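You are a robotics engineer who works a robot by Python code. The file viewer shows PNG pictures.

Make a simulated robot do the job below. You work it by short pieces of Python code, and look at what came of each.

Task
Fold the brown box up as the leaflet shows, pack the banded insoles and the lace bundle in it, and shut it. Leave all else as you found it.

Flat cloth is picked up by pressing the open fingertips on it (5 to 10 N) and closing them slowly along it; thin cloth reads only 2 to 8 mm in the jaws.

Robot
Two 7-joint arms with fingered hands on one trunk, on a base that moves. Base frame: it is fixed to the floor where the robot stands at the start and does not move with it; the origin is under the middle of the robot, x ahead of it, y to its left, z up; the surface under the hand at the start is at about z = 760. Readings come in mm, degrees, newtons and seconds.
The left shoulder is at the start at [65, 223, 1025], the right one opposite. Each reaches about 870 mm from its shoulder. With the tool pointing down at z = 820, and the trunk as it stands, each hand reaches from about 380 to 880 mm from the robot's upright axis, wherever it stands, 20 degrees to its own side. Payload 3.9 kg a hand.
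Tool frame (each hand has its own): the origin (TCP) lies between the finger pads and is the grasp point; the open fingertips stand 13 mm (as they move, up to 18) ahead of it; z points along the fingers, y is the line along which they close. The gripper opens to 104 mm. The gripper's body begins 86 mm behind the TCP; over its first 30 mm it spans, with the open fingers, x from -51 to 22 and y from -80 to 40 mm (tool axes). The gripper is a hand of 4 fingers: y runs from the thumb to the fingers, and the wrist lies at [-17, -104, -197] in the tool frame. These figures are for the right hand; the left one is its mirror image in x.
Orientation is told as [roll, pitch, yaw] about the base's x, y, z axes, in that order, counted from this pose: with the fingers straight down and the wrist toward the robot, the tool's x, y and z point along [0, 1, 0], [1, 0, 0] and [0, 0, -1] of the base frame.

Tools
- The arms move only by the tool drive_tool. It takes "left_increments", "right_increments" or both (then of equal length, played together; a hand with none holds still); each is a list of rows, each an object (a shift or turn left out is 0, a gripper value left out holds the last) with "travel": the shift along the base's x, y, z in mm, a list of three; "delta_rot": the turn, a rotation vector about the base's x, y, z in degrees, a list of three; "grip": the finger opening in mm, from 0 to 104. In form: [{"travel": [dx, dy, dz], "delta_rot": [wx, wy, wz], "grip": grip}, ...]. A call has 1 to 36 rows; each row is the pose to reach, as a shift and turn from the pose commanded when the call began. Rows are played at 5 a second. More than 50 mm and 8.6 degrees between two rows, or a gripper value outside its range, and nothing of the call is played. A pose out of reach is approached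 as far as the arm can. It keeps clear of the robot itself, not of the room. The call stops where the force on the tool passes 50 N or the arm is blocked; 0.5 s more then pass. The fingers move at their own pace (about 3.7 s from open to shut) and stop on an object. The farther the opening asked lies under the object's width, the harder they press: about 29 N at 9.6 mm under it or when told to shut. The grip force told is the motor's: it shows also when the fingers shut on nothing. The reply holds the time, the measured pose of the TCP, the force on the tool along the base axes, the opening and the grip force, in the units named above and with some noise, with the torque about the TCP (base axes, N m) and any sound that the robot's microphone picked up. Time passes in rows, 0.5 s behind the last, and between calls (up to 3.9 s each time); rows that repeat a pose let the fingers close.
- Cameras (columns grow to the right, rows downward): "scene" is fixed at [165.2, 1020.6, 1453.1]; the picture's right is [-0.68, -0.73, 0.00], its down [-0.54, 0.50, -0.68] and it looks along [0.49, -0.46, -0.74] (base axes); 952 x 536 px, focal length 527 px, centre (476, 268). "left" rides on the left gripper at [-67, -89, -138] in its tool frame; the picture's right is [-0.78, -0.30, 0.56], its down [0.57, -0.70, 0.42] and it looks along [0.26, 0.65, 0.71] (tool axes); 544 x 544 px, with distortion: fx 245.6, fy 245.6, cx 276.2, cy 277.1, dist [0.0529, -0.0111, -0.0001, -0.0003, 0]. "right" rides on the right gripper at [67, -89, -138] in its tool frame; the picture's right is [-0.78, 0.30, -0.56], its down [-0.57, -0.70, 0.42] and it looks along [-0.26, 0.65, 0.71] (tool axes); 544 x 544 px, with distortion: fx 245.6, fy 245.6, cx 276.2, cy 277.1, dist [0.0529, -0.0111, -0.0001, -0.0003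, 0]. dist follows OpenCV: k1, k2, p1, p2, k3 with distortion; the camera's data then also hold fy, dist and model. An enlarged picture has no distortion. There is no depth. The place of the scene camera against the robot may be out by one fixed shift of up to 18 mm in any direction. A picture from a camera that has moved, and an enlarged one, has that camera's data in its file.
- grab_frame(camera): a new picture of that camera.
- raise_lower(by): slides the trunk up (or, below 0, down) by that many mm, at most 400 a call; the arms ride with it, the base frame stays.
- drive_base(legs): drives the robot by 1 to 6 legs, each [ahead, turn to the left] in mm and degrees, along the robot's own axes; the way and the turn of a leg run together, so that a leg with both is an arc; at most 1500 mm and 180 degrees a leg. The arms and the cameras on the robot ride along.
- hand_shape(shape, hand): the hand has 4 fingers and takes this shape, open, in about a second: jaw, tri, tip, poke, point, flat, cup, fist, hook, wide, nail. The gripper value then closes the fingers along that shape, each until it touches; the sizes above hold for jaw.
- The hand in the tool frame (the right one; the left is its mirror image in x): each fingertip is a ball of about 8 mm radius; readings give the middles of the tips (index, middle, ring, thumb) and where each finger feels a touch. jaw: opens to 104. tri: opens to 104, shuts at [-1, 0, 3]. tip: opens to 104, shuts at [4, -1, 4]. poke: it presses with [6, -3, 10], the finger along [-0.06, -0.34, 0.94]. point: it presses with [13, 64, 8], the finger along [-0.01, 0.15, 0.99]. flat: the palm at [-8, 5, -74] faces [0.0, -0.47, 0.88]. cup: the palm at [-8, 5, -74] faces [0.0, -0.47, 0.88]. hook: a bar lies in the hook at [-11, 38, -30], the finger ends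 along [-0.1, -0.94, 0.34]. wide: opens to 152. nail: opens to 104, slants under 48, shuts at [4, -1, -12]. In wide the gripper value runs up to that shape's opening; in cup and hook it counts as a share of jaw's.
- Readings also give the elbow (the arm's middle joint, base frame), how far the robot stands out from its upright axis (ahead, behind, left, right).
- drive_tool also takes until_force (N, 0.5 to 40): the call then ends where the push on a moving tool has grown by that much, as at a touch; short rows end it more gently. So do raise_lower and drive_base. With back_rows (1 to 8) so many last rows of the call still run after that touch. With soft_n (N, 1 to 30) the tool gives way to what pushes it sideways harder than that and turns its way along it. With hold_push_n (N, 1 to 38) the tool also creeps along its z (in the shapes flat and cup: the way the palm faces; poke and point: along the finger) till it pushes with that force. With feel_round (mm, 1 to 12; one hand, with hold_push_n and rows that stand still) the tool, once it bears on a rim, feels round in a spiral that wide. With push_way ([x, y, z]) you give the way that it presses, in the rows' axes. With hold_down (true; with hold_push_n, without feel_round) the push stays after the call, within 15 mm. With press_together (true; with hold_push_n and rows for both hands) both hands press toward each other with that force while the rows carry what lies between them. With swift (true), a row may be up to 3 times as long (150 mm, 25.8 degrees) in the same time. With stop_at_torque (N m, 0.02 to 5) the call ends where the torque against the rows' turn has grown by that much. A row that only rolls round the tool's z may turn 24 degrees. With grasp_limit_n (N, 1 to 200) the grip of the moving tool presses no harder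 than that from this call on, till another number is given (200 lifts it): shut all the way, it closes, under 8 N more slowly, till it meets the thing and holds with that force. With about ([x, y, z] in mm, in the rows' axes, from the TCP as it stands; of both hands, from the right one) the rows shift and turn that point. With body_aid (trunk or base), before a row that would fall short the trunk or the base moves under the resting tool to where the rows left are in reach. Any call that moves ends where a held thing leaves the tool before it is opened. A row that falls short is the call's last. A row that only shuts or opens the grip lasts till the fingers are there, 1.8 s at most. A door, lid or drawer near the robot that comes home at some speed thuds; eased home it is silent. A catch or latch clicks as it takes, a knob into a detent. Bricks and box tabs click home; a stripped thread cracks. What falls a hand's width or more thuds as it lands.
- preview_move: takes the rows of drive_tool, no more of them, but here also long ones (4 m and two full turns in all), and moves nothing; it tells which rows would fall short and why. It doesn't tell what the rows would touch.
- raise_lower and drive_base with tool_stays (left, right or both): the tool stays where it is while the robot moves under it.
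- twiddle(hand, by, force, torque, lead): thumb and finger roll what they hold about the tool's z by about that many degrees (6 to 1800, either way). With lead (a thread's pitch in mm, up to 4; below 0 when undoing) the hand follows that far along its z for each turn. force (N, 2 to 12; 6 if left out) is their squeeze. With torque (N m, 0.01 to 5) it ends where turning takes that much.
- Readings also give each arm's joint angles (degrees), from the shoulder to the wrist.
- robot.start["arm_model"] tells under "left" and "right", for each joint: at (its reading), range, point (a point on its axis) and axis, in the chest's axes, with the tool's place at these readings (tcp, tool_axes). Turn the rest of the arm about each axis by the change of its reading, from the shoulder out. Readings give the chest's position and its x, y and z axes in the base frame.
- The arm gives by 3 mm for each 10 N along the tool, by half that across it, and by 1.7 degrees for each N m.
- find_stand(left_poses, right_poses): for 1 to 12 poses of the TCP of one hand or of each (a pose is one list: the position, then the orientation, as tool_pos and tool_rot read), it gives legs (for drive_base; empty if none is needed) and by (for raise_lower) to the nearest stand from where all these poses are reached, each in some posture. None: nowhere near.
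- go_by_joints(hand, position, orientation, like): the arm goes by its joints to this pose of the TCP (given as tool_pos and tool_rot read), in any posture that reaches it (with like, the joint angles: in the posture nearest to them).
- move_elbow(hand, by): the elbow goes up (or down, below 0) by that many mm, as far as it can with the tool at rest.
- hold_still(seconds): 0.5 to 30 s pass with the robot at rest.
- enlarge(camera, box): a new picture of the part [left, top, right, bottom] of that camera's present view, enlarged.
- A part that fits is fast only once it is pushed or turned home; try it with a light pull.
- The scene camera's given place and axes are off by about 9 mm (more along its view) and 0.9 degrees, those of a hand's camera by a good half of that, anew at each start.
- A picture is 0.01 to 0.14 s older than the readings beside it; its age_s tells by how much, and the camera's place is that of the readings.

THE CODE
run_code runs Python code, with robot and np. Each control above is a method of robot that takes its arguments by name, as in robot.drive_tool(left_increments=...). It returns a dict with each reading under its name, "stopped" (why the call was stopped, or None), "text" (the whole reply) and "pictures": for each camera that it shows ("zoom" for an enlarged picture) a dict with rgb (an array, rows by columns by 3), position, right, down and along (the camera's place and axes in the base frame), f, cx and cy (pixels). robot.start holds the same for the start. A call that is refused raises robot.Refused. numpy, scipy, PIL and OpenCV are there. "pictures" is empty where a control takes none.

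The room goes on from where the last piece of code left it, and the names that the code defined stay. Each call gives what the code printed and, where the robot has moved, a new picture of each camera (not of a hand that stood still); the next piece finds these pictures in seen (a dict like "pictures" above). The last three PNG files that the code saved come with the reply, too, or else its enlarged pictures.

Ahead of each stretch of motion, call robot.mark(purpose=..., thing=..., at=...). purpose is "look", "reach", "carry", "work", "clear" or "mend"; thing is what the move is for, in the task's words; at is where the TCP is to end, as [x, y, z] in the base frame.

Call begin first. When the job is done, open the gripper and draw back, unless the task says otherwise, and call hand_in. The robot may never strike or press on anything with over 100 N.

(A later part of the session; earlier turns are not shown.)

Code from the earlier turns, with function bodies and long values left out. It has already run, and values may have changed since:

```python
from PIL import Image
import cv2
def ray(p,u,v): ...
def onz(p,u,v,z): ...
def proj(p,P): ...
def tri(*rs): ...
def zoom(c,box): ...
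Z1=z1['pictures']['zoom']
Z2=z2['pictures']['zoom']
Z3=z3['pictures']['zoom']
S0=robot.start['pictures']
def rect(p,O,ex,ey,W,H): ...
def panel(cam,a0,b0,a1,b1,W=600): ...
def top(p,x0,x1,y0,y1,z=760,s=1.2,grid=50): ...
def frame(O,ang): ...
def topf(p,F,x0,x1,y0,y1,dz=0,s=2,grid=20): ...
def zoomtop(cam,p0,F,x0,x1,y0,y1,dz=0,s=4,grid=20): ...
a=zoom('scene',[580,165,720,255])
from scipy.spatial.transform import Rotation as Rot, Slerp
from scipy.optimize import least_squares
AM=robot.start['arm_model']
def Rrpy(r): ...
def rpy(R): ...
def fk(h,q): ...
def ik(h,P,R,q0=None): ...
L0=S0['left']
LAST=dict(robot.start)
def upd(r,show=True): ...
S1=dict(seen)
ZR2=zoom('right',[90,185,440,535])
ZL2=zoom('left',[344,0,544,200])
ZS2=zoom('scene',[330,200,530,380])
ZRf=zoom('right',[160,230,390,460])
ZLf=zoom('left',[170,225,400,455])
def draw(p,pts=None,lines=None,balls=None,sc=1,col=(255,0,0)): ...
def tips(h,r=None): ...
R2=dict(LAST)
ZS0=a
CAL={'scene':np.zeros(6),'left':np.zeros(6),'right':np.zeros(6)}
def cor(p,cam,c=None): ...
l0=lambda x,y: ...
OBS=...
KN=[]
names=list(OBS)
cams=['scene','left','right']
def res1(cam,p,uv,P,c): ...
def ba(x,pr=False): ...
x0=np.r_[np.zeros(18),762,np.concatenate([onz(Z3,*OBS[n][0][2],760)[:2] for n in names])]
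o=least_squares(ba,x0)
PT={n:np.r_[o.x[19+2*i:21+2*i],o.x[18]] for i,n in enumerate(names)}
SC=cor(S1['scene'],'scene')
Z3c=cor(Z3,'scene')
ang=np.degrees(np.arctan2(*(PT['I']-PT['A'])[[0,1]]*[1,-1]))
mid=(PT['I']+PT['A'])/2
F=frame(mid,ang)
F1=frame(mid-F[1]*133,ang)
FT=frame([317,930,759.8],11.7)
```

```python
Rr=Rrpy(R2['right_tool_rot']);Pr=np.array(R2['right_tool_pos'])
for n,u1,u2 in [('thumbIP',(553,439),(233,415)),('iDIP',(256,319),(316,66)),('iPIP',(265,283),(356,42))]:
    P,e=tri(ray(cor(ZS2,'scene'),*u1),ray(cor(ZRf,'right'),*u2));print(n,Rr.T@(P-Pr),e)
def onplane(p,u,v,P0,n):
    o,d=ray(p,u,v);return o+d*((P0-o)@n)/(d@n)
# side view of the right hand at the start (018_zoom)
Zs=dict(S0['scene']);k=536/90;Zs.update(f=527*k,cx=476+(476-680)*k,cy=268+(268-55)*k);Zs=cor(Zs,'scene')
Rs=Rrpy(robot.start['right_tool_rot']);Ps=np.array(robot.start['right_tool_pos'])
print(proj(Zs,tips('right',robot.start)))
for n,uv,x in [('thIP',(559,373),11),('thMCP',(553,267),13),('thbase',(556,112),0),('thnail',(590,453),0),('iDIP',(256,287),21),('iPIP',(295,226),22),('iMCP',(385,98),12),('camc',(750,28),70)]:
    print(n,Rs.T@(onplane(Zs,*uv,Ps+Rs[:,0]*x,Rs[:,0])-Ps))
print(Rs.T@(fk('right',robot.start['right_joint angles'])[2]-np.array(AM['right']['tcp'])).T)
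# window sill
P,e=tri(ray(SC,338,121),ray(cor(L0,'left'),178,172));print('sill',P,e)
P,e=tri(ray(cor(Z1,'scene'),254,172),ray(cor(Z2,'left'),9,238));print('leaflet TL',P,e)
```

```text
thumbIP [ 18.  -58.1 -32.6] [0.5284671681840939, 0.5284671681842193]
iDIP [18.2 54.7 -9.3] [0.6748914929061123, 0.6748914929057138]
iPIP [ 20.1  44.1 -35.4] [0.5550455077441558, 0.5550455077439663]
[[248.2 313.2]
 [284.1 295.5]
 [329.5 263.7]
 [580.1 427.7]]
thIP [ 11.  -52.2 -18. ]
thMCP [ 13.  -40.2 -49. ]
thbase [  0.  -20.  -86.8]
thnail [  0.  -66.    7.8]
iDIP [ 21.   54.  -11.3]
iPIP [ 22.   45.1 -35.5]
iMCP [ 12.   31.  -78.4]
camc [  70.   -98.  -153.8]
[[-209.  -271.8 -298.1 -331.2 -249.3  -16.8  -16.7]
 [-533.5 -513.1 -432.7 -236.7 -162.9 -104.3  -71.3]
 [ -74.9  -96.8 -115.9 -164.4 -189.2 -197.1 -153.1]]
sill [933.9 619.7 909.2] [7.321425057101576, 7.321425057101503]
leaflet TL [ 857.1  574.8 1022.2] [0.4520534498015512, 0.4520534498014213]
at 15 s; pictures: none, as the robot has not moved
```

```python
ZT=759.8
def Rz(a): return Rot.from_euler('z',a,degrees=True).as_matrix()
T0=np.array([315.1,919.4,ZT]);TA=12.15
def tab(a,b,h=0): return T0+Rz(TA)@np.array([a,b,h],float)
def intab(P): return (np.array(P)-T0)@Rz(TA)
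BOX=dict(O=np.array([478.0,667.5,ZT]),ang=24.7)
def bx(p,B=None): B=B or BOX; return B['O']+np.array(p,float)@Rz(B['ang']).T
def inbx(P,B=None): B=B or BOX; return (np.array(P,float)-B['O'])@Rz(B['ang'])
ANG=dict(sl=0,sr=0,el=0,er=0,f=0,s1=0,s2=0,b=0,l=0,t=0)
def hinge(p,ax,deg):
    R=Rot.from_rotvec(np.array(ax,float)*np.radians(deg)).as_matrix();p=np.array(p,float)
    return lambda X:(X-p)@R.T+p
def panels(A=None):
    A={**ANG,**(A or {})};z=1.5;P=lambda L:np.array([[u,v,z] for u,v in L],float);o={}
    o['bottom']=P([(0,152),(137,152),(137,-152),(0,-152)])
    for s,n in((1,'l'),(-1,'r')):
        h1=hinge([0,152*s,z],[s,0,0],A['s'+n]);h2=hinge([2.5,0,z],[0,1,0],A['e'+n])
        o['side'+n]=h1(P([(2.5,152*s),(2.5,210*s),(134.5,210*s),(134.5,152*s)]))
        o['ear'+n]=h1(h2(P([(2.5,154.5*s),(2.5,208.5*s),(-37,208.5*s),(-57,198.5*s),(-57,154.5*s)])))
    f=hinge([0,0,z],[0,1,0],A['f']);s1=hinge([-58.5,0,z],[0,1,0],A['s1']);s2=hinge([-65,0,z],[0,1,0],A['s2'])
    o['front']=f(P([(0,153),(-58.5,153),(-58.5,-153),(0,-153)]))
    o['strip']=f(s1(P([(-58.5,149.5),(-65,149.5),(-65,-149.5),(-58.5,-149.5)])))
    o['inner']=f(s1(s2(P([(-65,149.5),(-121.3,146.5),(-121.3,-146.5),(-65,-149.5)]))))
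    b=hinge([137,0,z],[0,-1,0],A['b']);l=hinge([196,0,z],[0,-1,0],A['l']);t=hinge([324,0,z],[0,-1,0],A['t'])
    o['back']=b(P([(137,152),(196,152),(196,-152),(137,-152)]))
    o['lid']=b(l(P([(196,147),(324,147),(324,-147),(196,-147)])))
    o['flap']=b(l(t(P([(324,142),(374.5,128.5),(382,21),(382,-21),(374.5,-128.5),(324,-142)]))))
    return o
def wires(A=None,B=None): return [bx(np.vstack([p,p[:1]]),B) for p in panels(A).values()]
def handpts(h,g):
    # spheres (point, radius, name) of the jaw hand in the tool frame
    s=1 if h=='right' else -1;k=g/104;y=g/2+8;out=[];zz=3+4*k*(1-k)*4
    def seg(n,a,b,r0,r1,m=4):
        for t in np.linspace(0,1,m): out.append((np.array(a)*(1-t)+np.array(b)*t,r0*(1-t)+r1*t,n))
    tp=[0,-y,zz-2];ip=[0,-y+6*k-5*(1-k),zz-21];mc=[0,-27-15*k,-47]
    seg('thumb',tp,ip,8,10);seg('thumb1',ip,mc,10,13);seg('thumb2',mc,[0,-20,-87],13,16)
    for n,x0,x1,dz in(('index',12,7,0),('middle',-11,-11,0),('ring',-35,-30,-4)):
        x=x0*k+x1*(1-k);tp=[x,y,zz+dz];dp=[x,y-5*k+4*(1-k),zz+dz-15];pp=[x0,26+19*k,-35+dz]
        seg(n,tp,dp,8,9);seg(n+'1',dp,pp,9,10);seg(n+'2',pp,[x0,31,-78],10,12)
        seg('palm',[x0,28,-82],[x0,-50,-122],15,18,6)
    seg('wrist',[-17,-65,-145],[-17,-104,-197],42,55);seg('cam',[70,-98,-152],[30,-80,-160],24,14)
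    return [(p*[s,1,1],r,n) for p,r,n in out]
def dpoly(X,poly):
    n=np.cross(poly[1]-poly[0],poly[2]-poly[1]);n/=np.linalg.norm(n);d=(X-poly[0])@n;ins=np.ones(len(X),bool);de=np.full(len(X),1e9)
    for i in range(len(poly)):
        a,b=poly[i],poly[(i+1)%len(poly)];e=b-a;ins&=np.cross(e,X-a)@n>=0
        t=np.clip((X-a)@e/(e@e),0,1);de=np.minimum(de,np.linalg.norm(X-a-t[:,None]*e,axis=1))
    return np.where(ins,abs(d),de)
def clear(h,pose,A=None,B=None,lim=12,other=None):
    P,R,g=pose;hp=handpts(h,g);X=np.array([P+R@p for p,_,_ in hp]);r=np.array([q[1] for q in hp]);Xb=inbx(X,B);o=[]
    D={n:dpoly(Xb,poly)-r for n,poly in panels(A).items()}
    Xt=intab(X);D['table']=np.linalg.norm(Xt-np.clip(Xt,[0,-1000,-760],[570,0,0]),axis=1)-r
    if other is not None:
        hp2=handpts('left' if h=='right' else 'right',other[2]);X2=np.array([other[0]+other[1]@p for p,_,_ in hp2]);r2=np.array([q[1] for q in hp2])
        D['HAND']=(np.linalg.norm(X[:,None]-X2[None],axis=2)-r2[None]).min(1)-r
    for n,d in D.items():
        if d.min()<(lim if n!='HAND' else 50): o.append('%s-%s %.0f'%(n,hp[d.argmin()][2],d.min()))
    return o
def thumb(g): return np.array([0,-(g/2+8),1+16*(g/104)*(1-g/104)])
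def pose(p,rot,g,pt=None,B=None):
    B=B or BOX;R=Rz(B['ang'])@Rrpy(rot)
    if isinstance(pt,str): pt=thumb(g)
    return (bx(p,B)-(R@np.array(pt,float) if pt is not None else 0),R,g)
def meas(h): return (np.array(LAST[h+'_tool_pos'],float),Rrpy(LAST[h+'_tool_rot']),LAST[h+'_finger_gap'])
def ikw(h,ps,q0=None):
    C=np.array(LAST['chest axes']).T;return ik(h,C.T@(ps[0]-LAST['chest position']),C.T@ps[1],q0)
B1=dict(O=tab(-40,-160),ang=TA)
print(intab(BOX['O']),intab(LAST['chest position']))
pre=pose([-25,-300,60],[0,-55,60],70,'t',B1)
w0=pose([20,-197,-20],[0,-62,60],70,'t',B1)
for q0 in ([0,20,20,90,-130,60,90],[0,35,0,90,-90,40,90],[0,45,-30,90,-20,45,55],[10,60,-50,90,20,45,40],[0,30,0,90,60,-50,-90],[20,80,-70,90,-130,-60,-130]):
    for ps in(pre,w0):
        q,e,pts=ikw('right',ps,q0);print(q.round(0),round(e,1),pts[3].round(0))
print(clear('right',w0,B=B1))
```

```text
[ 106.2 -280.5    0. ] [-539.3 -155.8  364.4]
[ -5.  21.  24.  85. -67.  84.  89.] 0.0 [  69. -338. -267.]
[ -1.  14.  11.  71. -62.  76.  71.] 0.0 [  96. -296. -280.]
[-12.  37.   9.  86. -46.  71.  80.] 0.0 [  40. -402. -227.]
[ -3.  30.  -9.  74. -38.  65.  62.] 0.0 [  85. -363. -254.]
[-15.  53.  -4.  90. -25.  62.  69.] 0.0 [  33. -452. -175.]
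[ -0.  45. -28.  79. -12.  57.  49.] 0.0 [  94. -419. -213.]
[-14.  71. -20.  95.   2.  57.  51.] 0.0 [  49. -494. -103.]
[  8.  60. -50.  85.  16.  55.  32.] 0.0 [ 125. -461. -158.]
[-12.  33.  24. 104. 124. -73. -77.] 0.0 [  35. -391. -235.]
[ -4.  28.   6.  91. 129. -65. -95.] 0.0 [  77. -363. -255.]
[  25.   94.  -62.   91. -149.  -64. -134.] 0.0 [ 131. -509.   10.]
[  31.   70.  -68.   77. -149.  -62. -143.] 0.0 [ 192. -474.  -90.]
['sider-thumb1 -2', 'earr-thumb1 1', 'table-thumb 12']
at 15 s; pictures: none, as the robot has not moved
```

```python
pre=pose([-40,-300,130],[0,-45,55],104,'t',B1)
q,e,_=ikw('right',pre,[0,35,5,100,115,-60,-65]);print(q,e)
robot.mark(purpose='reach',thing='right side wall of the brown box',at=pre[0].tolist())
r=upd(robot.go_by_joints(hand='right',position=pre[0].tolist(),orientation=rpy(pre[1]).tolist(),like=q.tolist()))
```

```text
[-14.5  36.4  27.4 123.7 110.  -64.6 -53.1] 0.0024538800780891175
clock: 20.5
left_tool_pos: [55.3, 1210.9, 1066.7]
left_tool_rot: [-0.1, 0.0, 14.5]
left_ft_force: [-0.2, 0.6, 0.0]
left_ft_torque: [0.0, 0.01, 0.03]
left_finger_gap: 104.0
left_grasp_force: 0.1
left_shape: jaw
left_fingertips: [[-12.2, 59.7, 3.7], [10.7, 59.9, 4.4], [35.2, 60.1, 0.0], [0.0, -60.6, 0.3]]
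left_joint angles: [-15.0, 58.9, 56.8, 132.0, 79.7, -102.7, 12.5]
left_elbow: [-270.9, 1125.3, 997.3]
right_tool_pos: [350.0, 491.6, 933.1]
right_tool_rot: [-0.3, -44.9, 67.1]
right_ft_force: [-0.3, 0.5, -0.6]
right_ft_torque: [0.0, 0.0, 0.01]
right_finger_gap: 103.7
right_grasp_force: 0.1
right_shape: jaw
right_fingertips: [[11.9, 59.4, 2.7], [-10.7, 60.0, 4.0], [-35.1, 59.9, -0.1], [-0.7, -59.8, 1.7]]
right_joint angles: [-19.6, 48.2, 25.0, 123.0, 120.3, -54.4, -58.1]
right_elbow: [-62.0, 224.1, 946.2]
trunk travel left (down, up): [-577.0, 363.0]
robot x, y, heading: [-181.2, 653.4, 14.4]
stands out: [538.0, 241.0, 549.0, 524.0]
chest position: [-179.3, 653.2, 1124.3]
chest axes: [[0.9682, 0.2501, 0.0], [-0.2501, 0.9682, 0.0], [0.0, 0.0, 1.0]]
at 21 s; pictures: scene, right
```

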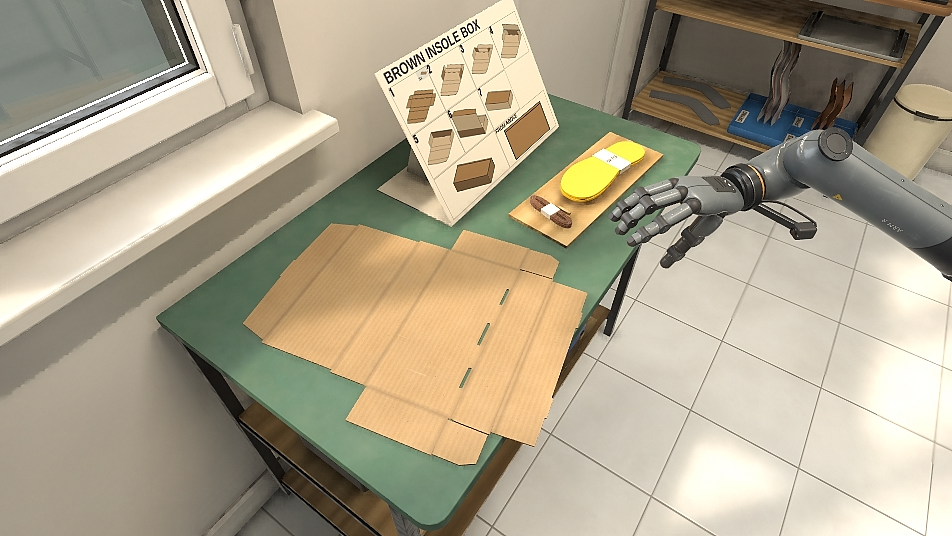

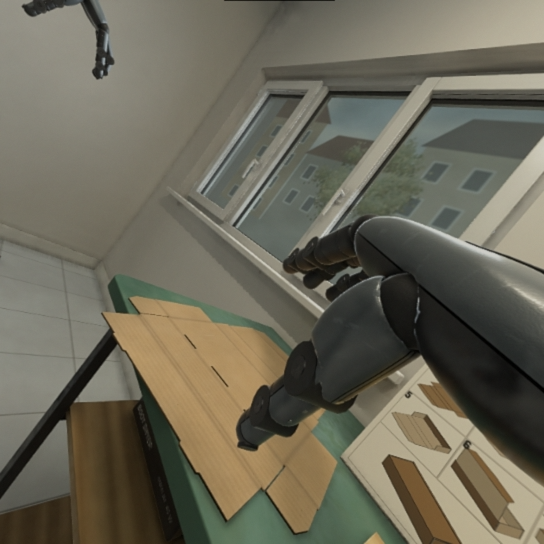

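```python
from scipy.interpolate import PchipInterpolator
CMD={'left':meas('left'),'right':meas('right')}
def sample(start,wps,step=40,rstep=7,n=None,ease=True):
    W=[start]+list(wps);P=np.array([w[0] for w in W]);G=np.array([w[2] for w in W],float)
    RV=np.array([Rot.from_matrix(w[1]@start[1].T).as_rotvec() for w in W])
    d=[max(np.linalg.norm(W[i+1][0]-W[i][0])/step,np.degrees(Rot.from_matrix(W[i+1][1]@W[i][1].T).magnitude())/rstep,abs(G[i+1]-G[i])/6.0,1e-3) for i in range(len(W)-1)]
    s=np.r_[0,np.cumsum(d)]
    if n is None: n=max(1,int(np.ceil(s[-1]*1.08))+(2 if ease and s[-1]>2 else 0))
    w=np.ones(n)
    if ease and n>=5: w[[0,-1]]=0.35;w[[1,-2]]=0.75
    t=np.cumsum(w)/w.sum()*s[-1]
    f=PchipInterpolator(s,np.c_[P,RV,G])(t)
    return [(x[:3],Rot.from_rotvec(x[3:6]).as_matrix()@start[1],float(np.clip(x[6],0,GMAX))) for x in f]
GMAX=104
def rows(h,path):
    c=CMD[h];return [dict(travel=(p-c[0]).round(2).tolist(),delta_rot=np.degrees(Rot.from_matrix(R@c[1].T).as_rotvec()).round(3).tolist(),grip=round(g,1)) for p,R,g in path]
def okpath(h,path):
    W=[CMD[h]]+path
    return all(np.linalg.norm(W[i+1][0]-W[i][0])<49 and np.degrees(Rot.from_matrix(W[i+1][1]@W[i][1].T).magnitude())<8.3 for i in range(len(path)))
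def plan(left=None,right=None,step=40,rstep=7,ease=True):
    W={h:w for h,w in(('left',left),('right',right)) if w}
    n=max(len(sample(CMD[h],w,step,rstep,ease=ease)) for h,w in W.items())
    while True:
        o={h:sample(CMD[h],w,step,rstep,n,ease) for h,w in W.items()}
        if all(okpath(h,p) for h,p in o.items()): return o
        n+=1
def prev(pl):
    k=int(np.ceil(len(next(iter(pl.values())))/36))
    print('preview:',len(next(iter(pl.values()))),'rows',robot.preview_move(**{h+'_increments':rows(h,p[::-1][::k][::-1]) for h,p in pl.items()})['text'])
def brief(r,hs=('left','right')):
    known=set(robot.start.keys())
    print('t',r.get('clock'),'stopped:',r['stopped'],{k:v for k,v in r.items() if k not in known})
    for h in hs:
        print(' ',h,'box',inbx(r[h+'_tool_pos']),'rot',rpy(Rz(-BOX['ang'])@Rrpy(r[h+'_tool_rot'])),'F(box)',np.array(r[h+'_ft_force'])@Rz(BOX['ang']),'gap',r[h+'_finger_gap'],'gf',r[h+'_grasp_force'],'err',(np.array(r[h+'_tool_pos'])-CMD[h][0])@Rz(BOX['ang']))
        print('    tips',inbx(tips(h,r)).round(1).tolist(),'q',np.round(r[h+'_joint angles']))
def run(pl,**kw):
    n=len(next(iter(pl.values())))
    for i in range(0,n,36):
        r=upd(robot.drive_tool(**{h+'_increments':rows(h,p[i:i+36]) for h,p in pl.items()},**kw),False)
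        for h,p in pl.items():
            e=p[i:i+36][-1]
            if r['stopped'] or 'hold_push_n' in kw or np.linalg.norm(meas(h)[0]-e[0])>8: CMD[h]=(meas(h)[0],meas(h)[1],e[2])
            else: CMD[h]=e
        if r['stopped']: break
    brief(r);return r
def mark(purpose,thing,ps): robot.mark(purpose=purpose,thing=thing,at=[round(float(x),1) for x in ps[0]])
hl=pose([95,70,35],[0,0,-30],50)
pl=plan(left=[pose([60,130,110],[0,0,-28],56),hl]);prev(pl)
mark('reach','bottom of the brown box',pose([95,70,15],[0,0,-30],50));r=run(pl);print(r['left_fingertips'])
```

```text
preview: 22 rows every row is in reach
left fingertips at the last pose, as now bent (base frame): [[594.0, 754.0, 791.0], [597.0, 777.0, 790.0], [599.0, 801.0, 794.0], [476.0, 777.0, 793.0]]
t 25.5 stopped: None {"left joints allow a turn about the tool's z of": [40.0, -50.0]}
  left box [93.3 69.5 34.7] rot [  0.3   0.  -29.8] F(box) [ 0.4 -0.1 -0.5] gap 49.9 gf 0.0 err [-1.7 -0.5 -0.3]
    tips [[116.1, 44.6, 31.2], [127.4, 62.4, 31.0], [137.7, 80.9, 35.1], [64.1, 86.8, 31.6]] q [ 66.  14. -66.  56.  42. -53.  43.]
  right box [-189.5 -106.9  173.2] rot [ -0.1 -45.   42.8] F(box) [-0.4  0.2 -0.5] gap 103.7 gf 0.0 err [ 0.3 -0.6 -0.1]
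    tips [[-165.4, -68.3, 213.3], [-149.0, -84.0, 212.8], [-134.7, -103.9, 215.7], [-219.2, -135.3, 129.7]] q [-19.  48.  25. 122. 121. -55. -58.]
[[-10.2, 32.2, 3.4], [10.8, 33.1, 3.8], [32.0, 32.9, -0.2], [0.5, -33.9, 3.1]]
at 25 s; pictures: scene, left
```

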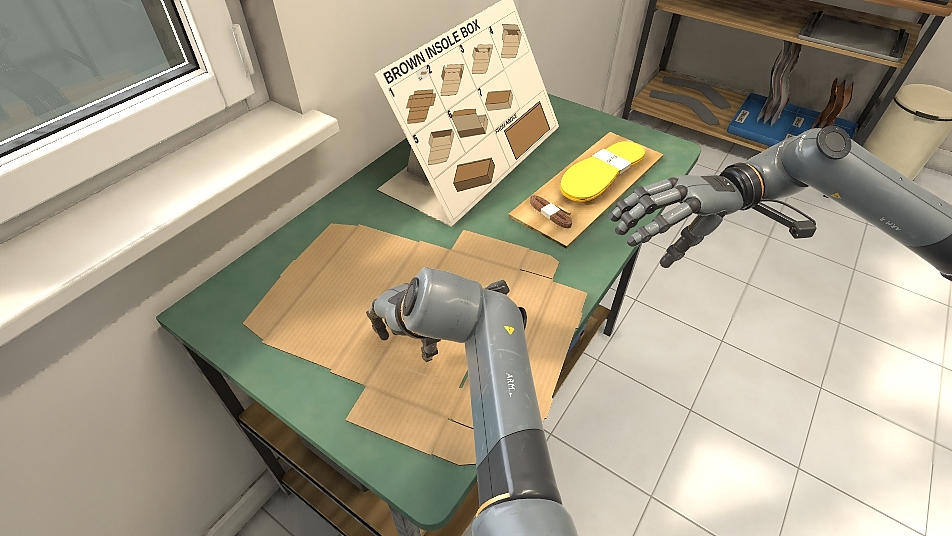

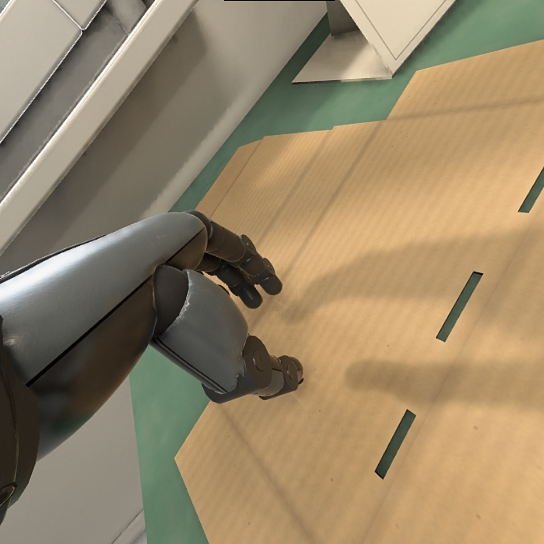

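```python
def thumb(g): return np.array([0,-(g/2+8.5),3-2*(g/104)**4])
r=run(plan(left=[pose([95,70,8],[0,0,-30],50)],step=2.5,ease=False),until_force=4)
print(r['text'])
def view(cam,A=None,B=None,box=None,sc=1,name=None,balls=True):
    p=cor(zoom(cam,box) if box else robot.grab_frame(camera=cam)['pictures'][cam],cam)
    im=draw(p,lines=wires(A,B),balls=np.vstack([tips('left'),tips('right')]) if balls else None,sc=sc)
    if name: Image.fromarray(im).save(name)
    return p
view('left',sc=1.6,name='a.png');
```

```text
t 28.3 stopped: stopped in row 12 (left hand): the force on the tool changed by as much as was asked; the commanded pose now lies on the row's line, as far along as the tool got {'left_touch': [[-14.1, 33.5, 13.1], [10.6, 31.9, 13.6], None, [-3.3, -37.5, 12.3]], "left joints allow a turn about the tool's z of": [30.0, -40.0], 'stopped in row 12 (left hand)': "the force on the tool changed by as much as was asked; the commanded pose now lies on the row's line, as far along as the tool got"}
  left box [95.4 70.3 15.8] rot [  0.1  -0.2 -29.8] F(box) [0.  0.5 3.1] gap 49.9 gf 0.0 err [0. 0. 0.]
    tips [[118.3, 45.4, 12.5], [128.5, 64.1, 11.5], [139.8, 81.7, 16.2], [66.2, 87.5, 12.6]] q [ 65.  12. -67.  53.  41. -50.  43.]
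  right box [-189.9 -106.8  173.5] rot [ -0.1 -45.   42.8] F(box) [-0.2  0.8 -0.3] gap 103.7 gf 0.0 err [-0.1 -0.5  0.2]
    tips [[-165.8, -68.2, 213.6], [-149.4, -83.9, 213.1], [-135.1, -103.9, 216.0], [-219.6, -135.2, 130.0]] q [-19.  48.  25. 122. 121. -55. -58.]
clock: 28.3
left_tool_pos: [535.3, 771.2, 775.6]
left_tool_rot: [0.1, -0.2, -5.1]
left_ft_force: [-0.2, 0.5, 3.1]
left_ft_torque: [-0.01, 0.01, 0.0]
left_finger_gap: 49.9
left_grasp_force: 0.0
left_shape: jaw
left_fingertips: [[-10.2, 32.2, 3.4], [11.1, 31.8, 4.4], [32.0, 32.9, -0.2], [0.5, -33.9, 3.1]]
left_touch: [[-14.1, 33.5, 13.1], [10.6, 31.9, 13.6], -, [-3.3, -37.5, 12.3]]
left_joint angles: [65.4, 11.8, -66.9, 52.8, 41.4, -50.1, 42.6]
left_elbow: [115.1, 931.4, 1014.6]
right_tool_pos: [350.1, 491.1, 933.3]
right_tool_rot: [-0.1, -45.0, 67.5]
right_ft_force: [-0.5, 0.7, -0.3]
right_ft_torque: [-0.02, 0.01, 0.02]
right_finger_gap: 103.7
right_grasp_force: 0.0
right_shape: jaw
right_fingertips: [[11.9, 59.4, 2.7], [-10.7, 60.0, 4.0], [-35.1, 59.9, -0.1], [-0.7, -59.8, 1.7]]
right_joint angles: [-19.2, 48.2, 24.9, 122.4, 120.6, -55.1, -58.4]
right_elbow: [-56.4, 224.7, 947.1]
left joints allow a turn about the tool's z of: [30.0, -40.0]
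trunk travel left (down, up): [-578.0, 362.0]
robot x, y, heading: [-181.2, 653.4, 14.4]
stands out: [794.0, 240.0, 291.0, 525.0]
chest position: [-180.3, 653.0, 1125.6]
chest axes: [[0.9682, 0.2501, 0.0004], [-0.2501, 0.9682, 0.0001], [-0.0003, -0.0002, 1.0]]
stopped in row 12 (left hand): the force on the tool changed by as much as was asked; the commanded pose now lies on the row's line, as far along as the tool got
at 28 s; pictures: scene, left, a.png
```

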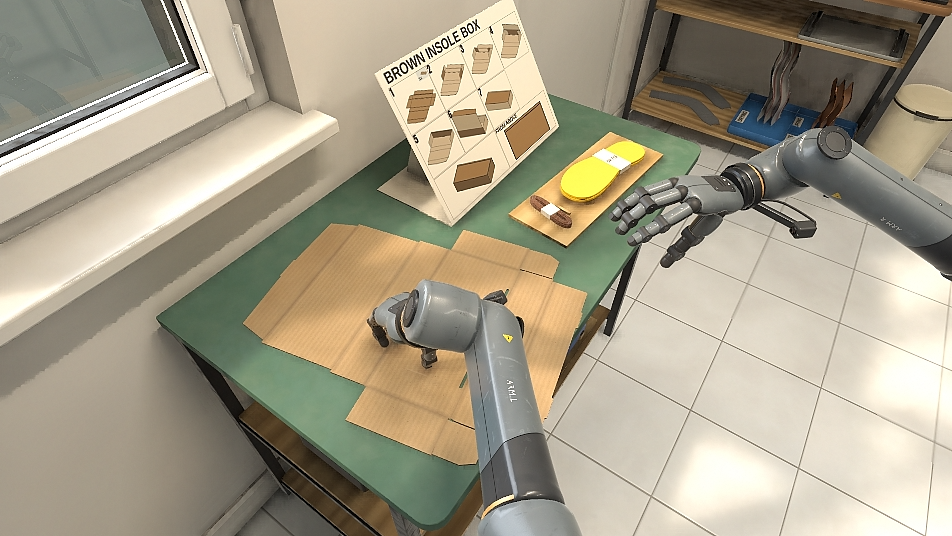

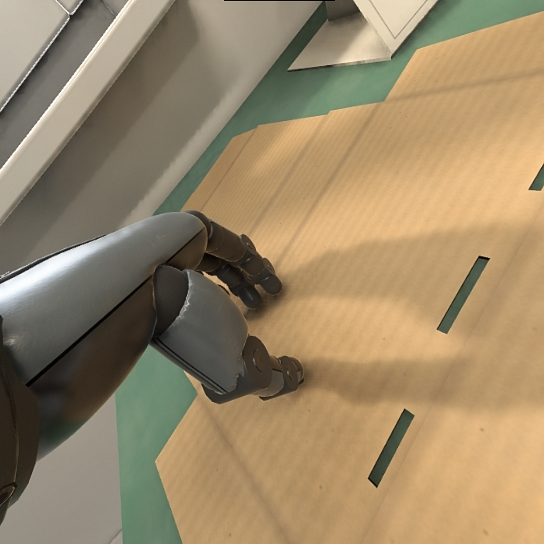

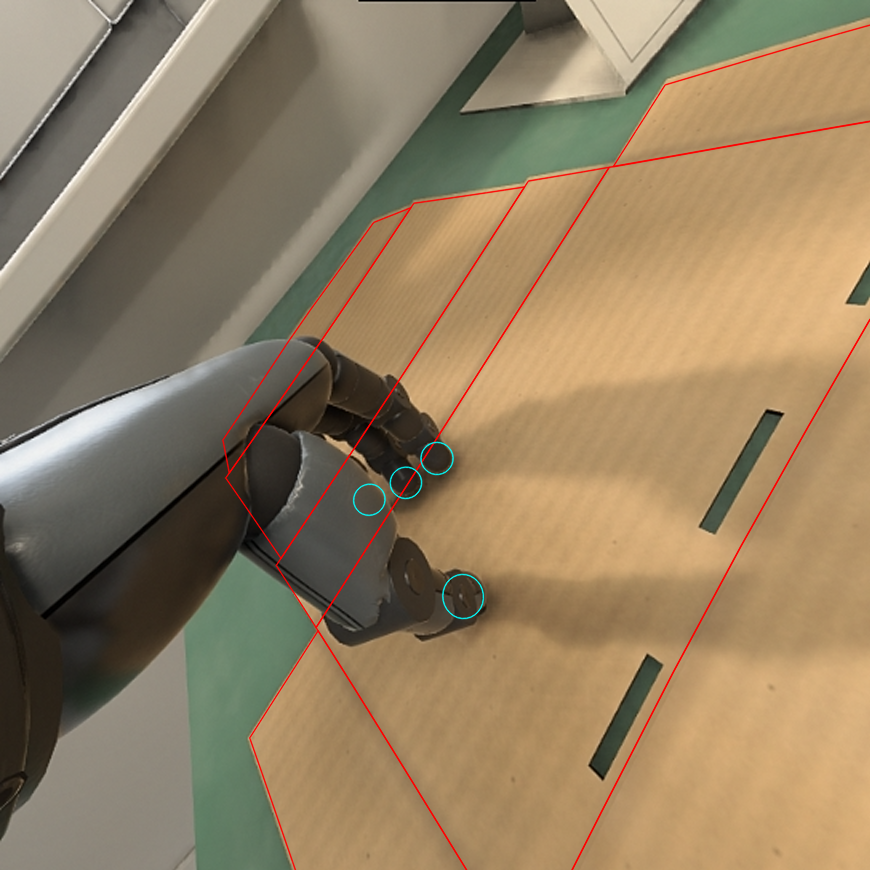

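```python
B0=dict(BOX)
def carry(ps,Ba,Bb,dz=0):
    return (bx(inbx(ps[0],Ba),Bb)+[0,0,dz],Rz(Bb['ang']-Ba['ang'])@ps[1],ps[2])
def lerpB(Ba,Bb,t): return dict(O=Ba['O']*(1-t)+Bb['O']*t,ang=Ba['ang']*(1-t)+Bb['ang']*t)
H0=CMD['left'];Bq=lerpB(B0,B1,0.2)
mark('work','slide the brown box blank to the table edge',carry(H0,B0,B1))
BOX=Bq
r=run(plan(left=[carry(H0,B0,lerpB(B0,B1,0.02),-1),carry(H0,B0,Bq,-1)],step=10))
view('left',sc=1.6,name='a.png');
```

```text
t 30.0 stopped: None {'left_touch': [None, [10.1, 32.4, 13.3], None, [-3.6, -38.8, 11.9]], "left joints allow a turn about the tool's z of": [50.0, -60.0]}
  left box [96.  68.9 15.2] rot [  0.2   0.  -30.1] F(box) [-0.8 -1.4  4.1] gap 50.9 gf 0.1 err [ 0.6 -1.3  0.4]
    tips [[118.8, 44.0, 11.8], [129.5, 63.2, 11.3], [140.5, 80.1, 15.5], [66.9, 86.4, 12.1]] q [ 61.  20. -66.  66.  39. -53.  43.]
  right box [-161.2 -142.9  173. ] rot [ -0.1 -45.   45.3] F(box) [ 0.3 -0.6 -0.5] gap 103.7 gf 0.1 err [-0.9  0.5 -0.3]
    tips [[-138.8, -103.3, 213.1], [-121.8, -118.3, 212.6], [-106.6, -137.6, 215.5], [-189.6, -172.6, 129.5]] q [-19.  48.  25. 122. 121. -55. -58.]
at 30 s; pictures: scene, left, a.png
```

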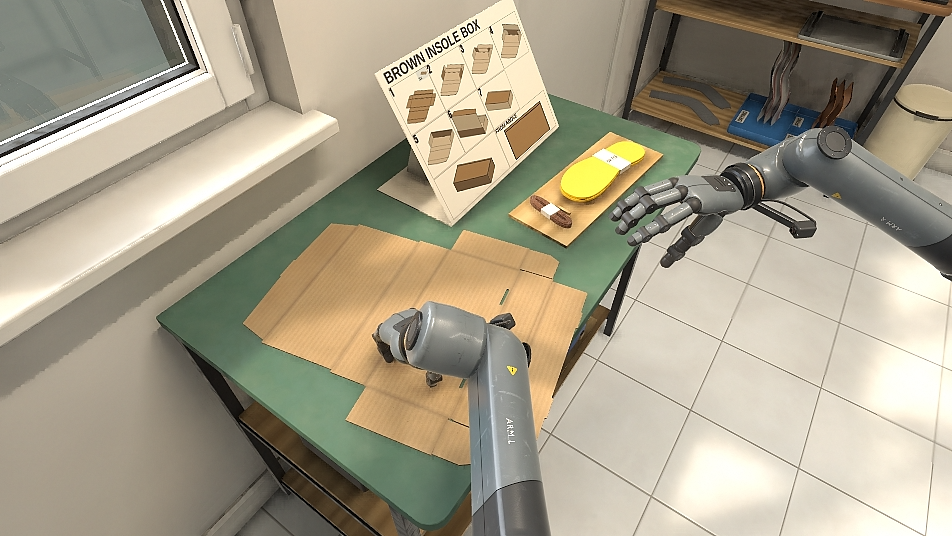

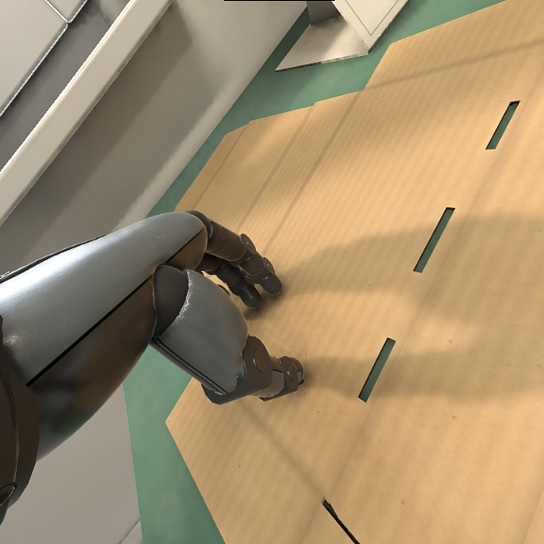

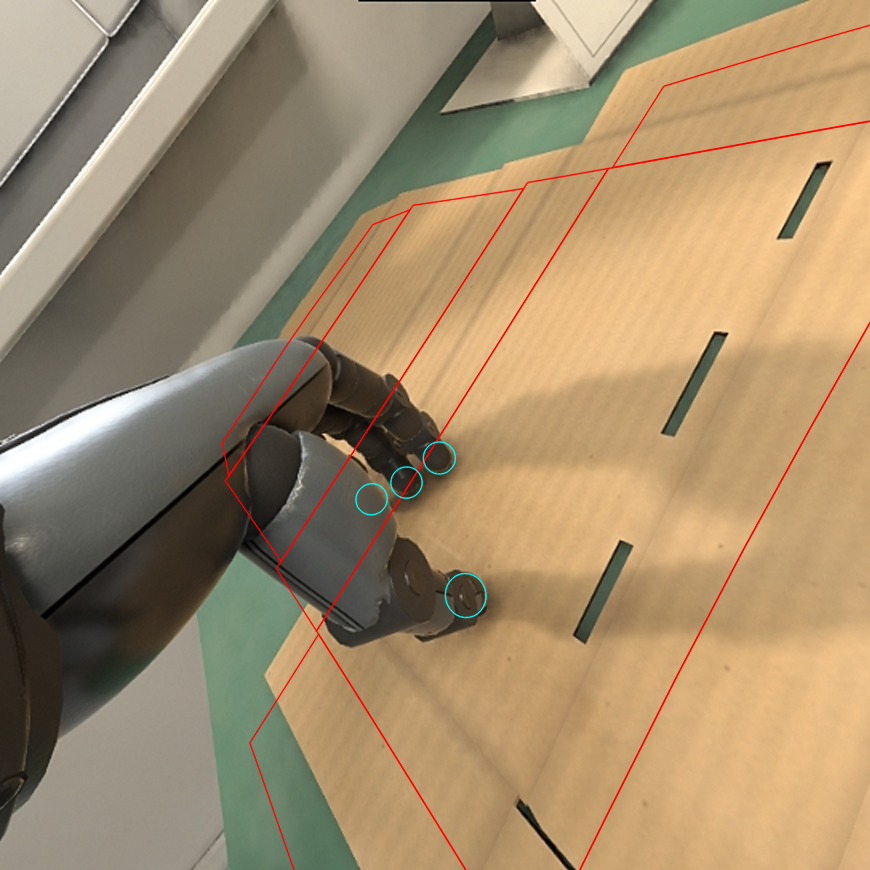

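```python
BOX=dict(B0)
tg=pose([112,75,20],[0,-1,-30],104)
mark('mend','bottom of the brown box',pose([112,75,13],[0,-1,-30],104))
r=run(plan(left=[pose([80,100,23],[0,0,-32],58),pose([110,77,24],[0,-1,-30],102),tg],step=10))
r=run(plan(left=[pose([112,75,6],[0,-1,-30],104)],step=2.5,ease=False),until_force=5)
print(r['left_fingertips'])
```

```text
t 32.9 stopped: None {"left joints allow a turn about the tool's z of": [20.0, -40.0]}
  left box [112.8  73.2  20.1] rot [ -0.1  -0.7 -30.6] F(box) [-0.2  0.1  0.6] gap 102.4 gf 0.1 err [ 0.8 -1.8  0.1]
    tips [[156.4, 33.4, 17.8], [170.6, 52.2, 16.9], [182.1, 73.5, 20.0], [60.4, 103.6, 18.2]] q [ 67.  10. -66.  48.  44. -48.  38.]
  right box [-190.3 -105.8  172.8] rot [ -0.1 -45.   42.8] F(box) [ 0.  -0.1  0. ] gap 103.7 gf 0.1 err [-0.6  0.5 -0.5]
    tips [[-166.2, -67.3, 212.9], [-149.9, -83.0, 212.4], [-135.5, -102.9, 215.3], [-220.0, -134.3, 129.3]] q [-19.  48.  25. 122. 121. -55. -58.]
t 34.7 stopped: stopped in row 6 (left hand): the force on the tool changed by as much as was asked; the commanded pose now lies on the row's line, as far along as the tool got {'left_touch': [None, [10.1, 62.8, 11.4], None, None], "left joints allow a turn about the tool's z of": [20.0, -40.0], 'stopped in row 6 (left hand)': "the force on the tool changed by as much as was asked; the commanded pose now lies on the row's line, as far along as the tool got"}
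  left box [114.7  74.2  13.9] rot [  0.3  -1.5 -30.5] F(box) [0.1 1.  2.8] gap 97.4 gf 0.1 err [0. 0. 0.]
    tips [[158.4, 34.5, 12.3], [172.6, 53.3, 11.6], [184.0, 74.6, 14.8], [62.4, 104.5, 11.7]] q [ 66.  10. -66.  47.  43. -46.  39.]
  right box [-190.8 -105.5  173.2] rot [ -0.1 -45.   42.8] F(box) [ 1.   0.8 -0.6] gap 103.7 gf 0.0 err [-1.1  0.8 -0.1]
    tips [[-166.7, -66.9, 213.3], [-150.4, -82.6, 212.8], [-136.0, -102.6, 215.7], [-220.5, -133.9, 129.7]] q [-19.  48.  25. 122. 121. -55. -58.]
[[-12.0, 57.7, 3.0], [11.4, 60.4, 3.9], [35.6, 59.5, 0.8], [-0.4, -60.5, 0.6]]
at 35 s; pictures: scene, left
```

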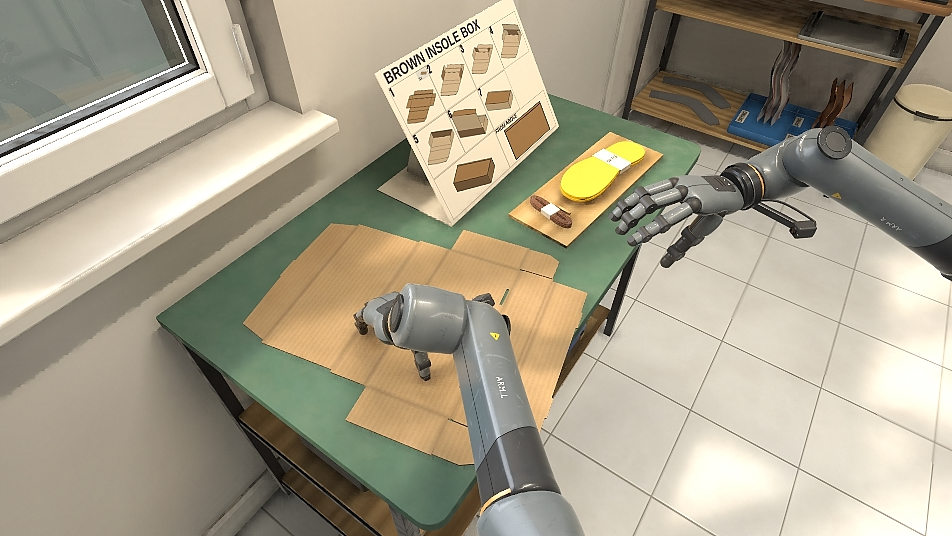

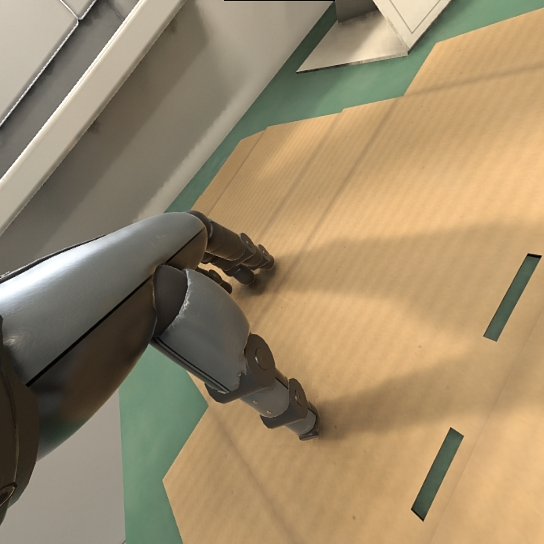

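```python
H0=CMD['left'];Bq=lerpB(B0,B1,0.15)
mark('work','slide the brown box blank to the table edge',carry(H0,B0,B1))
BOX=Bq
r=run(plan(left=[carry(H0,B0,lerpB(B0,B1,0.004),-1.8),carry(H0,B0,Bq,-1.8)],step=8))
view('left',sc=1.6,name='a.png');
```

```text
t 36.5 stopped: None {'left_touch': [None, [12.6, 63.0, 12.5], None, [0.0, -59.9, 9.3]], "left joints allow a turn about the tool's z of": [40.0, -50.0]}
  left box [112.6  74.2  13.4] rot [  0.   -1.6 -30.1] F(box) [ 1.  -0.4  5. ] gap 96.7 gf 0.1 err [-2.1  0.   1.3]
    tips [[156.6, 34.8, 12.0], [170.7, 53.7, 11.2], [182.0, 75.1, 14.3], [60.8, 103.7, 11.3]] q [ 62.  16. -65.  59.  40. -49.  40.]
  right box [-168.9 -133.8  173. ] rot [ -0.1 -45.   44.7] F(box) [0.1 0.1 0.3] gap 103.7 gf 0.0 err [-0.9  0.5 -0.3]
    tips [[-146.0, -94.5, 213.1], [-129.2, -109.6, 212.6], [-114.2, -129.1, 215.5], [-197.6, -163.2, 129.5]] q [-19.  48.  25. 122. 121. -55. -58.]
at 37 s; pictures: scene, left, a.png
```

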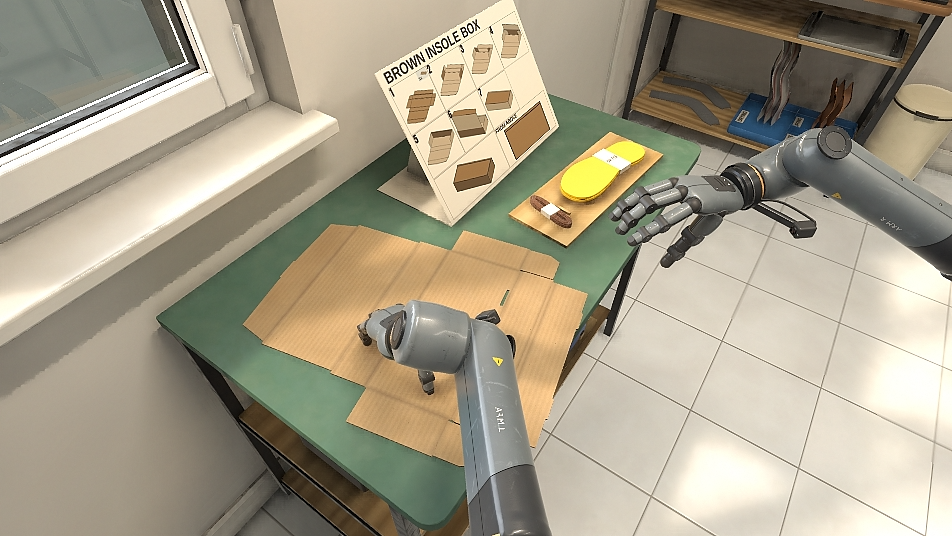

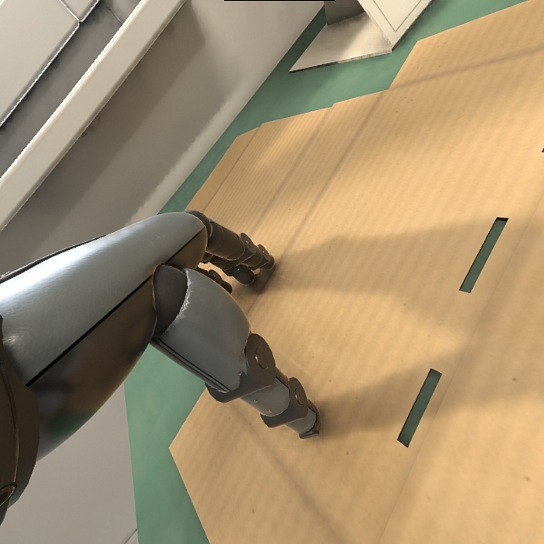

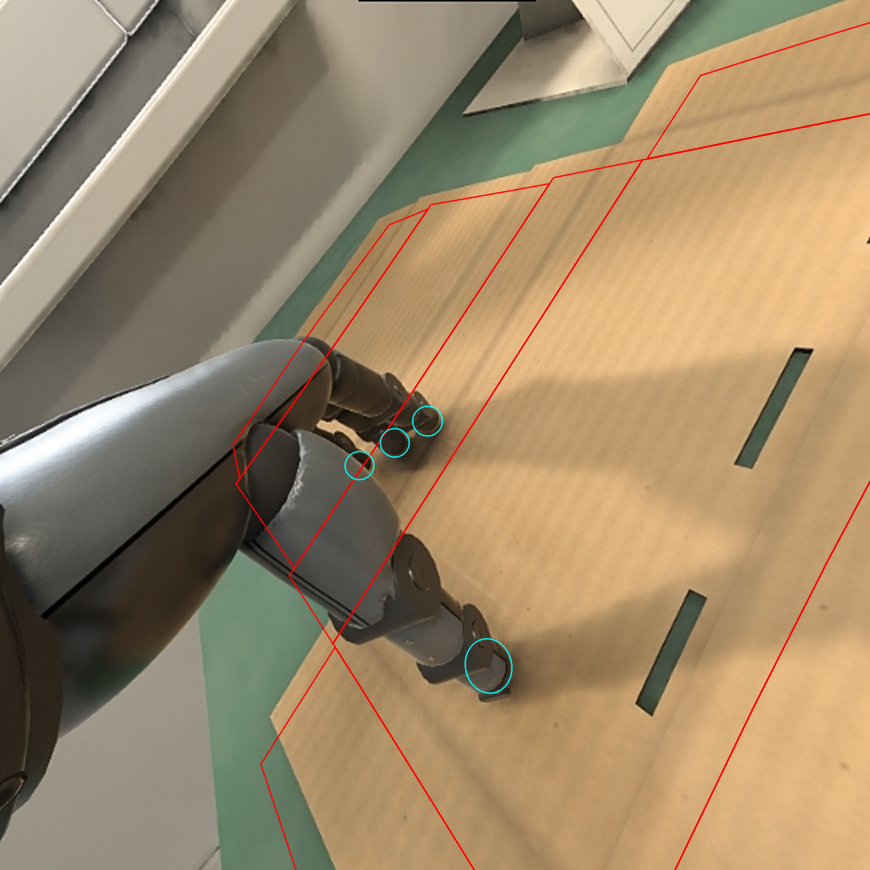

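```python
BOX=dict(B0)
def fitbox(obs,free=('x','y','ang'),A=None,B=None):
    # obs: (picture, (u,v), panel, corner) or (picture,(u,v),point)
    A={**ANG,**(A or {})};B=B or BOX
    def mk(x):
        d=dict(zip(free,x));A2={k:A[k]+d.get(k,0) for k in A}
        return A2,dict(O=B['O']+[d.get('x',0),d.get('y',0),d.get('z',0)],ang=B['ang']+d.get('ang',0))
    def f(x):
        A2,B2=mk(x);Pn=panels(A2);o=[]
        for ob in obs:
            P=bx(Pn[ob[2]][ob[3]] if isinstance(ob[2],str) else ob[2],B2);p=ob[0]
            o+=list((proj(p,P)[0]-ob[1])*((P-p['position'])@p['along'])/p['f'])
        return np.r_[o,1e-3*x]
    o=least_squares(f,np.zeros(len(free)));print('fit',dict(zip(free,o.x.round(1))),'res',o.fun[:-len(free)])
    return mk(o.x)
p=view('scene',box=[230,200,610,480],name='a.png')
B1=dict(O=tab(-40,-175),ang=TA)
for yaw in (12,25):
    g0=pose([-170,95,12],[0,-82,yaw+3],40);g1=pose([-150,112,2],[0,-85,yaw],32);g2=pose([-108,115,2],[0,-85,yaw],24)
    prev(plan(right=[g0,g1,g2]));prev(plan(right=[g0,g1,g2,carry(g2,B0,B1)]))
    for q0 in ([-20,30,10,110,150,-70,-120],[-20,30,-10,110,0,70,30]):
        for ps in (g2,carry(g2,B0,B1)):
            q,e,pts=ikw('right',ps,q0);print(q.round(0),round(e,1),pts[3].round(0),pts[5].round(0))
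    print(clear('right',g2,lim=30))
```

```text
preview: 17 rows every row is in reach
right fingertips at the last pose, as now bent (base frame): [[331.0, 742.0, 820.0], [346.0, 724.0, 821.0], [357.0, 702.0, 822.0], [329.0, 724.0, 702.0]]
preview: 22 rows right hand would fall short: row 20, 21, 22 (row 20: the arm would meet the robot's body; short by 29.0 mm and 2.0 degrees; another posture of the arm reaches the last pose; with body_aid the robot looks for a place from which the rows are in reach)
right fingertips at the last pose, as now bent (base frame): [[186.0, 844.0, 820.0], [196.0, 824.0, 821.0], [202.0, 800.0, 822.0], [180.0, 828.0, 702.0]]
[ -13.    1.   -7.   83.  160.  -55. -158.] 0.0 [  30. -224. -288.] [ 330. -148. -451.]
[ -40.  -19.  -17.   92.  144.  -61. -168.] 43.2 [ -69. -109. -232.] [ 199.  -13. -436.]
[ -7.  15. -41.  84.  24.  55. -17.] 0.0 [  53. -282. -284.] [ 330. -148. -451.]
[-15.   3. -61.  83.  33.  68. -52.] 0.0 [   6. -212. -284.] [ 196.   31. -451.]
['inner-thumb 11', 'table-thumb 14']
preview: 17 rows every row is in reach
right fingertips at the last pose, as now bent (base frame): [[328.0, 741.0, 820.0], [346.0, 727.0, 821.0], [362.0, 709.0, 822.0], [330.0, 724.0, 702.0]]
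preview: 22 rows right hand would fall short: row 22 (row 22: the arm would meet the robot's body; short by 13.0 mm and 1.0 degrees; another posture of the arm reaches the last pose; with body_aid the robot looks for a place from which the rows are in reach)
right fingertips at the last pose, as now bent (base frame): [[182.0, 844.0, 820.0], [197.0, 827.0, 821.0], [209.0, 805.0, 822.0], [180.0, 827.0, 702.0]]
[  -8.   10.  -10.   80.  160.  -58. -147.] 0.0 [  58. -269. -287.] [ 356. -187. -451.]
[ -33.  -14.  -19.   87.  147.  -62. -168.] 0.0 [ -49. -135. -252.] [ 212.  -13. -451.]
[ -4.  17. -38.  79.  10.  57.   2.] 0.0 [  70. -293. -282.] [ 356. -187. -451.]
[-16.   8. -58.  87.  24.  60. -37.] 0.0 [   2. -236. -283.] [ 212.  -13. -451.]
['strip-ring 25', 'inner-thumb 11', 'table-ring 14']
at 39 s; pictures: scene, left, a.png
```

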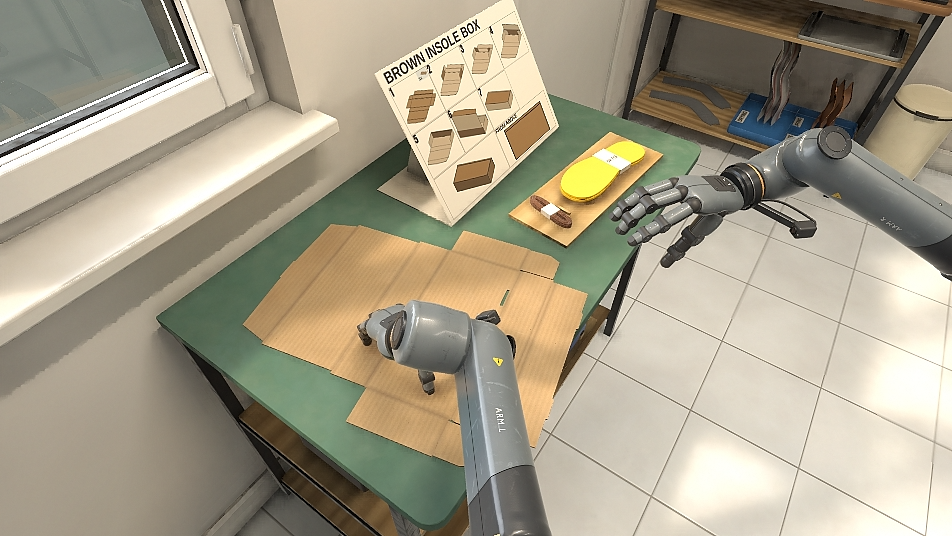

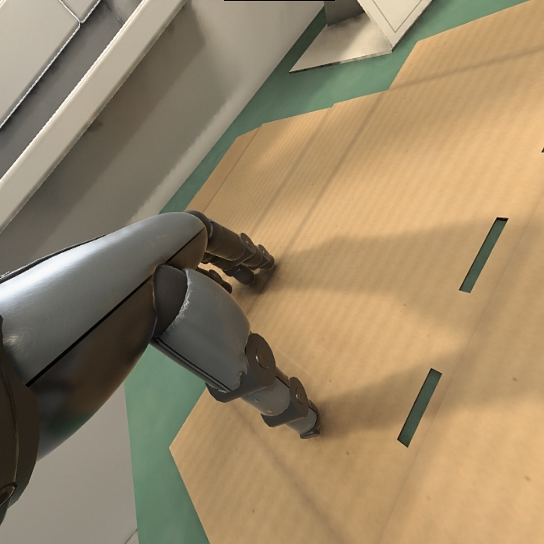

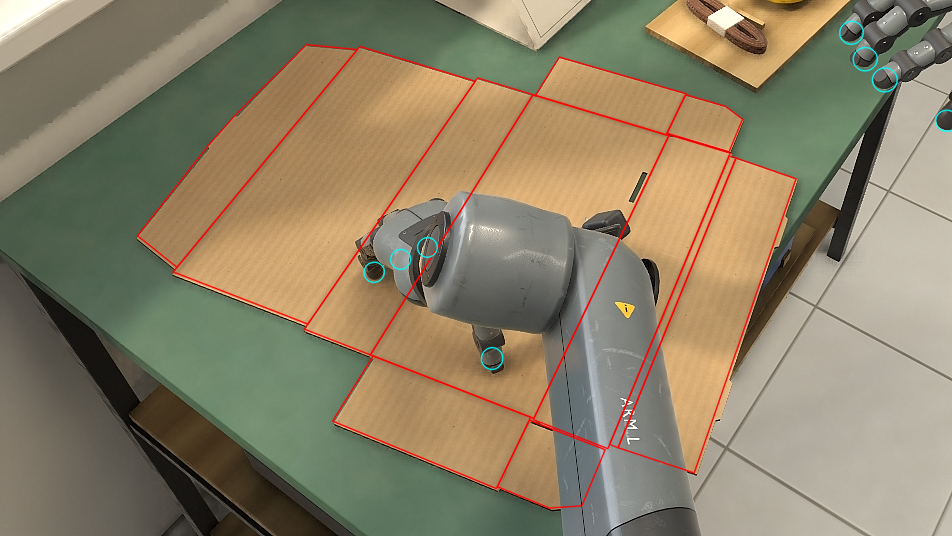

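```python
B0=dict(O=bx([0,1.5,0]),ang=24.7);BOX=dict(B0)
B1=dict(O=tab(-40,-210),ang=TA);yaw=28
g0=pose([-175,80,14],[0,-82,yaw+3],40);g1=pose([-150,108,2.5],[0,-85,yaw],30);g2=pose([-108,117,2.5],[0,-85,yaw],20)
hov=pose([115,60,40],[0,-1.5,-30],104,B=B1)
up=(CMD['left'][0]+[0,0,22],CMD['left'][1],104)
prev(plan(left=[up,hov],right=[g0,g1,g2,carry(g2,B0,B1)]))
pl=plan(left=[up,hov],right=[g0,g1,g2])
for a_,b_ in list(zip(pl['right'],pl['left']))[::2]: print(inbx(a_[0]),clear('right',a_,lim=25,other=b_))
```

```text
preview: 22 rows every row is in reach
left fingertips at the last pose, as now bent (base frame): [[470.0, 759.0, 797.0], [478.0, 781.0, 796.0], [486.0, 803.0, 799.0], [361.0, 806.0, 797.0]]
right fingertips at the last pose, as now bent (base frame): [[188.0, 812.0, 821.0], [204.0, 795.0, 822.0], [217.0, 774.0, 822.0], [187.0, 794.0, 702.0]]
[-192.8 -102.3  166.7] []
[-203.6  -74.8  135.8] []
[-208.6  -44.1  104.3] []
[-207.   -13.8   76.8] []
[-200.3   16.3   52.9] []
[-189.7   46.4   32.7] []
[-176.6   76.5   15.7] []
[-152.4  106.2    2.6] ['inner-ring 19']
[-117.   116.8    2.5] ['inner-thumb 10', 'table-ring 16']
at 39 s; pictures: scene
```

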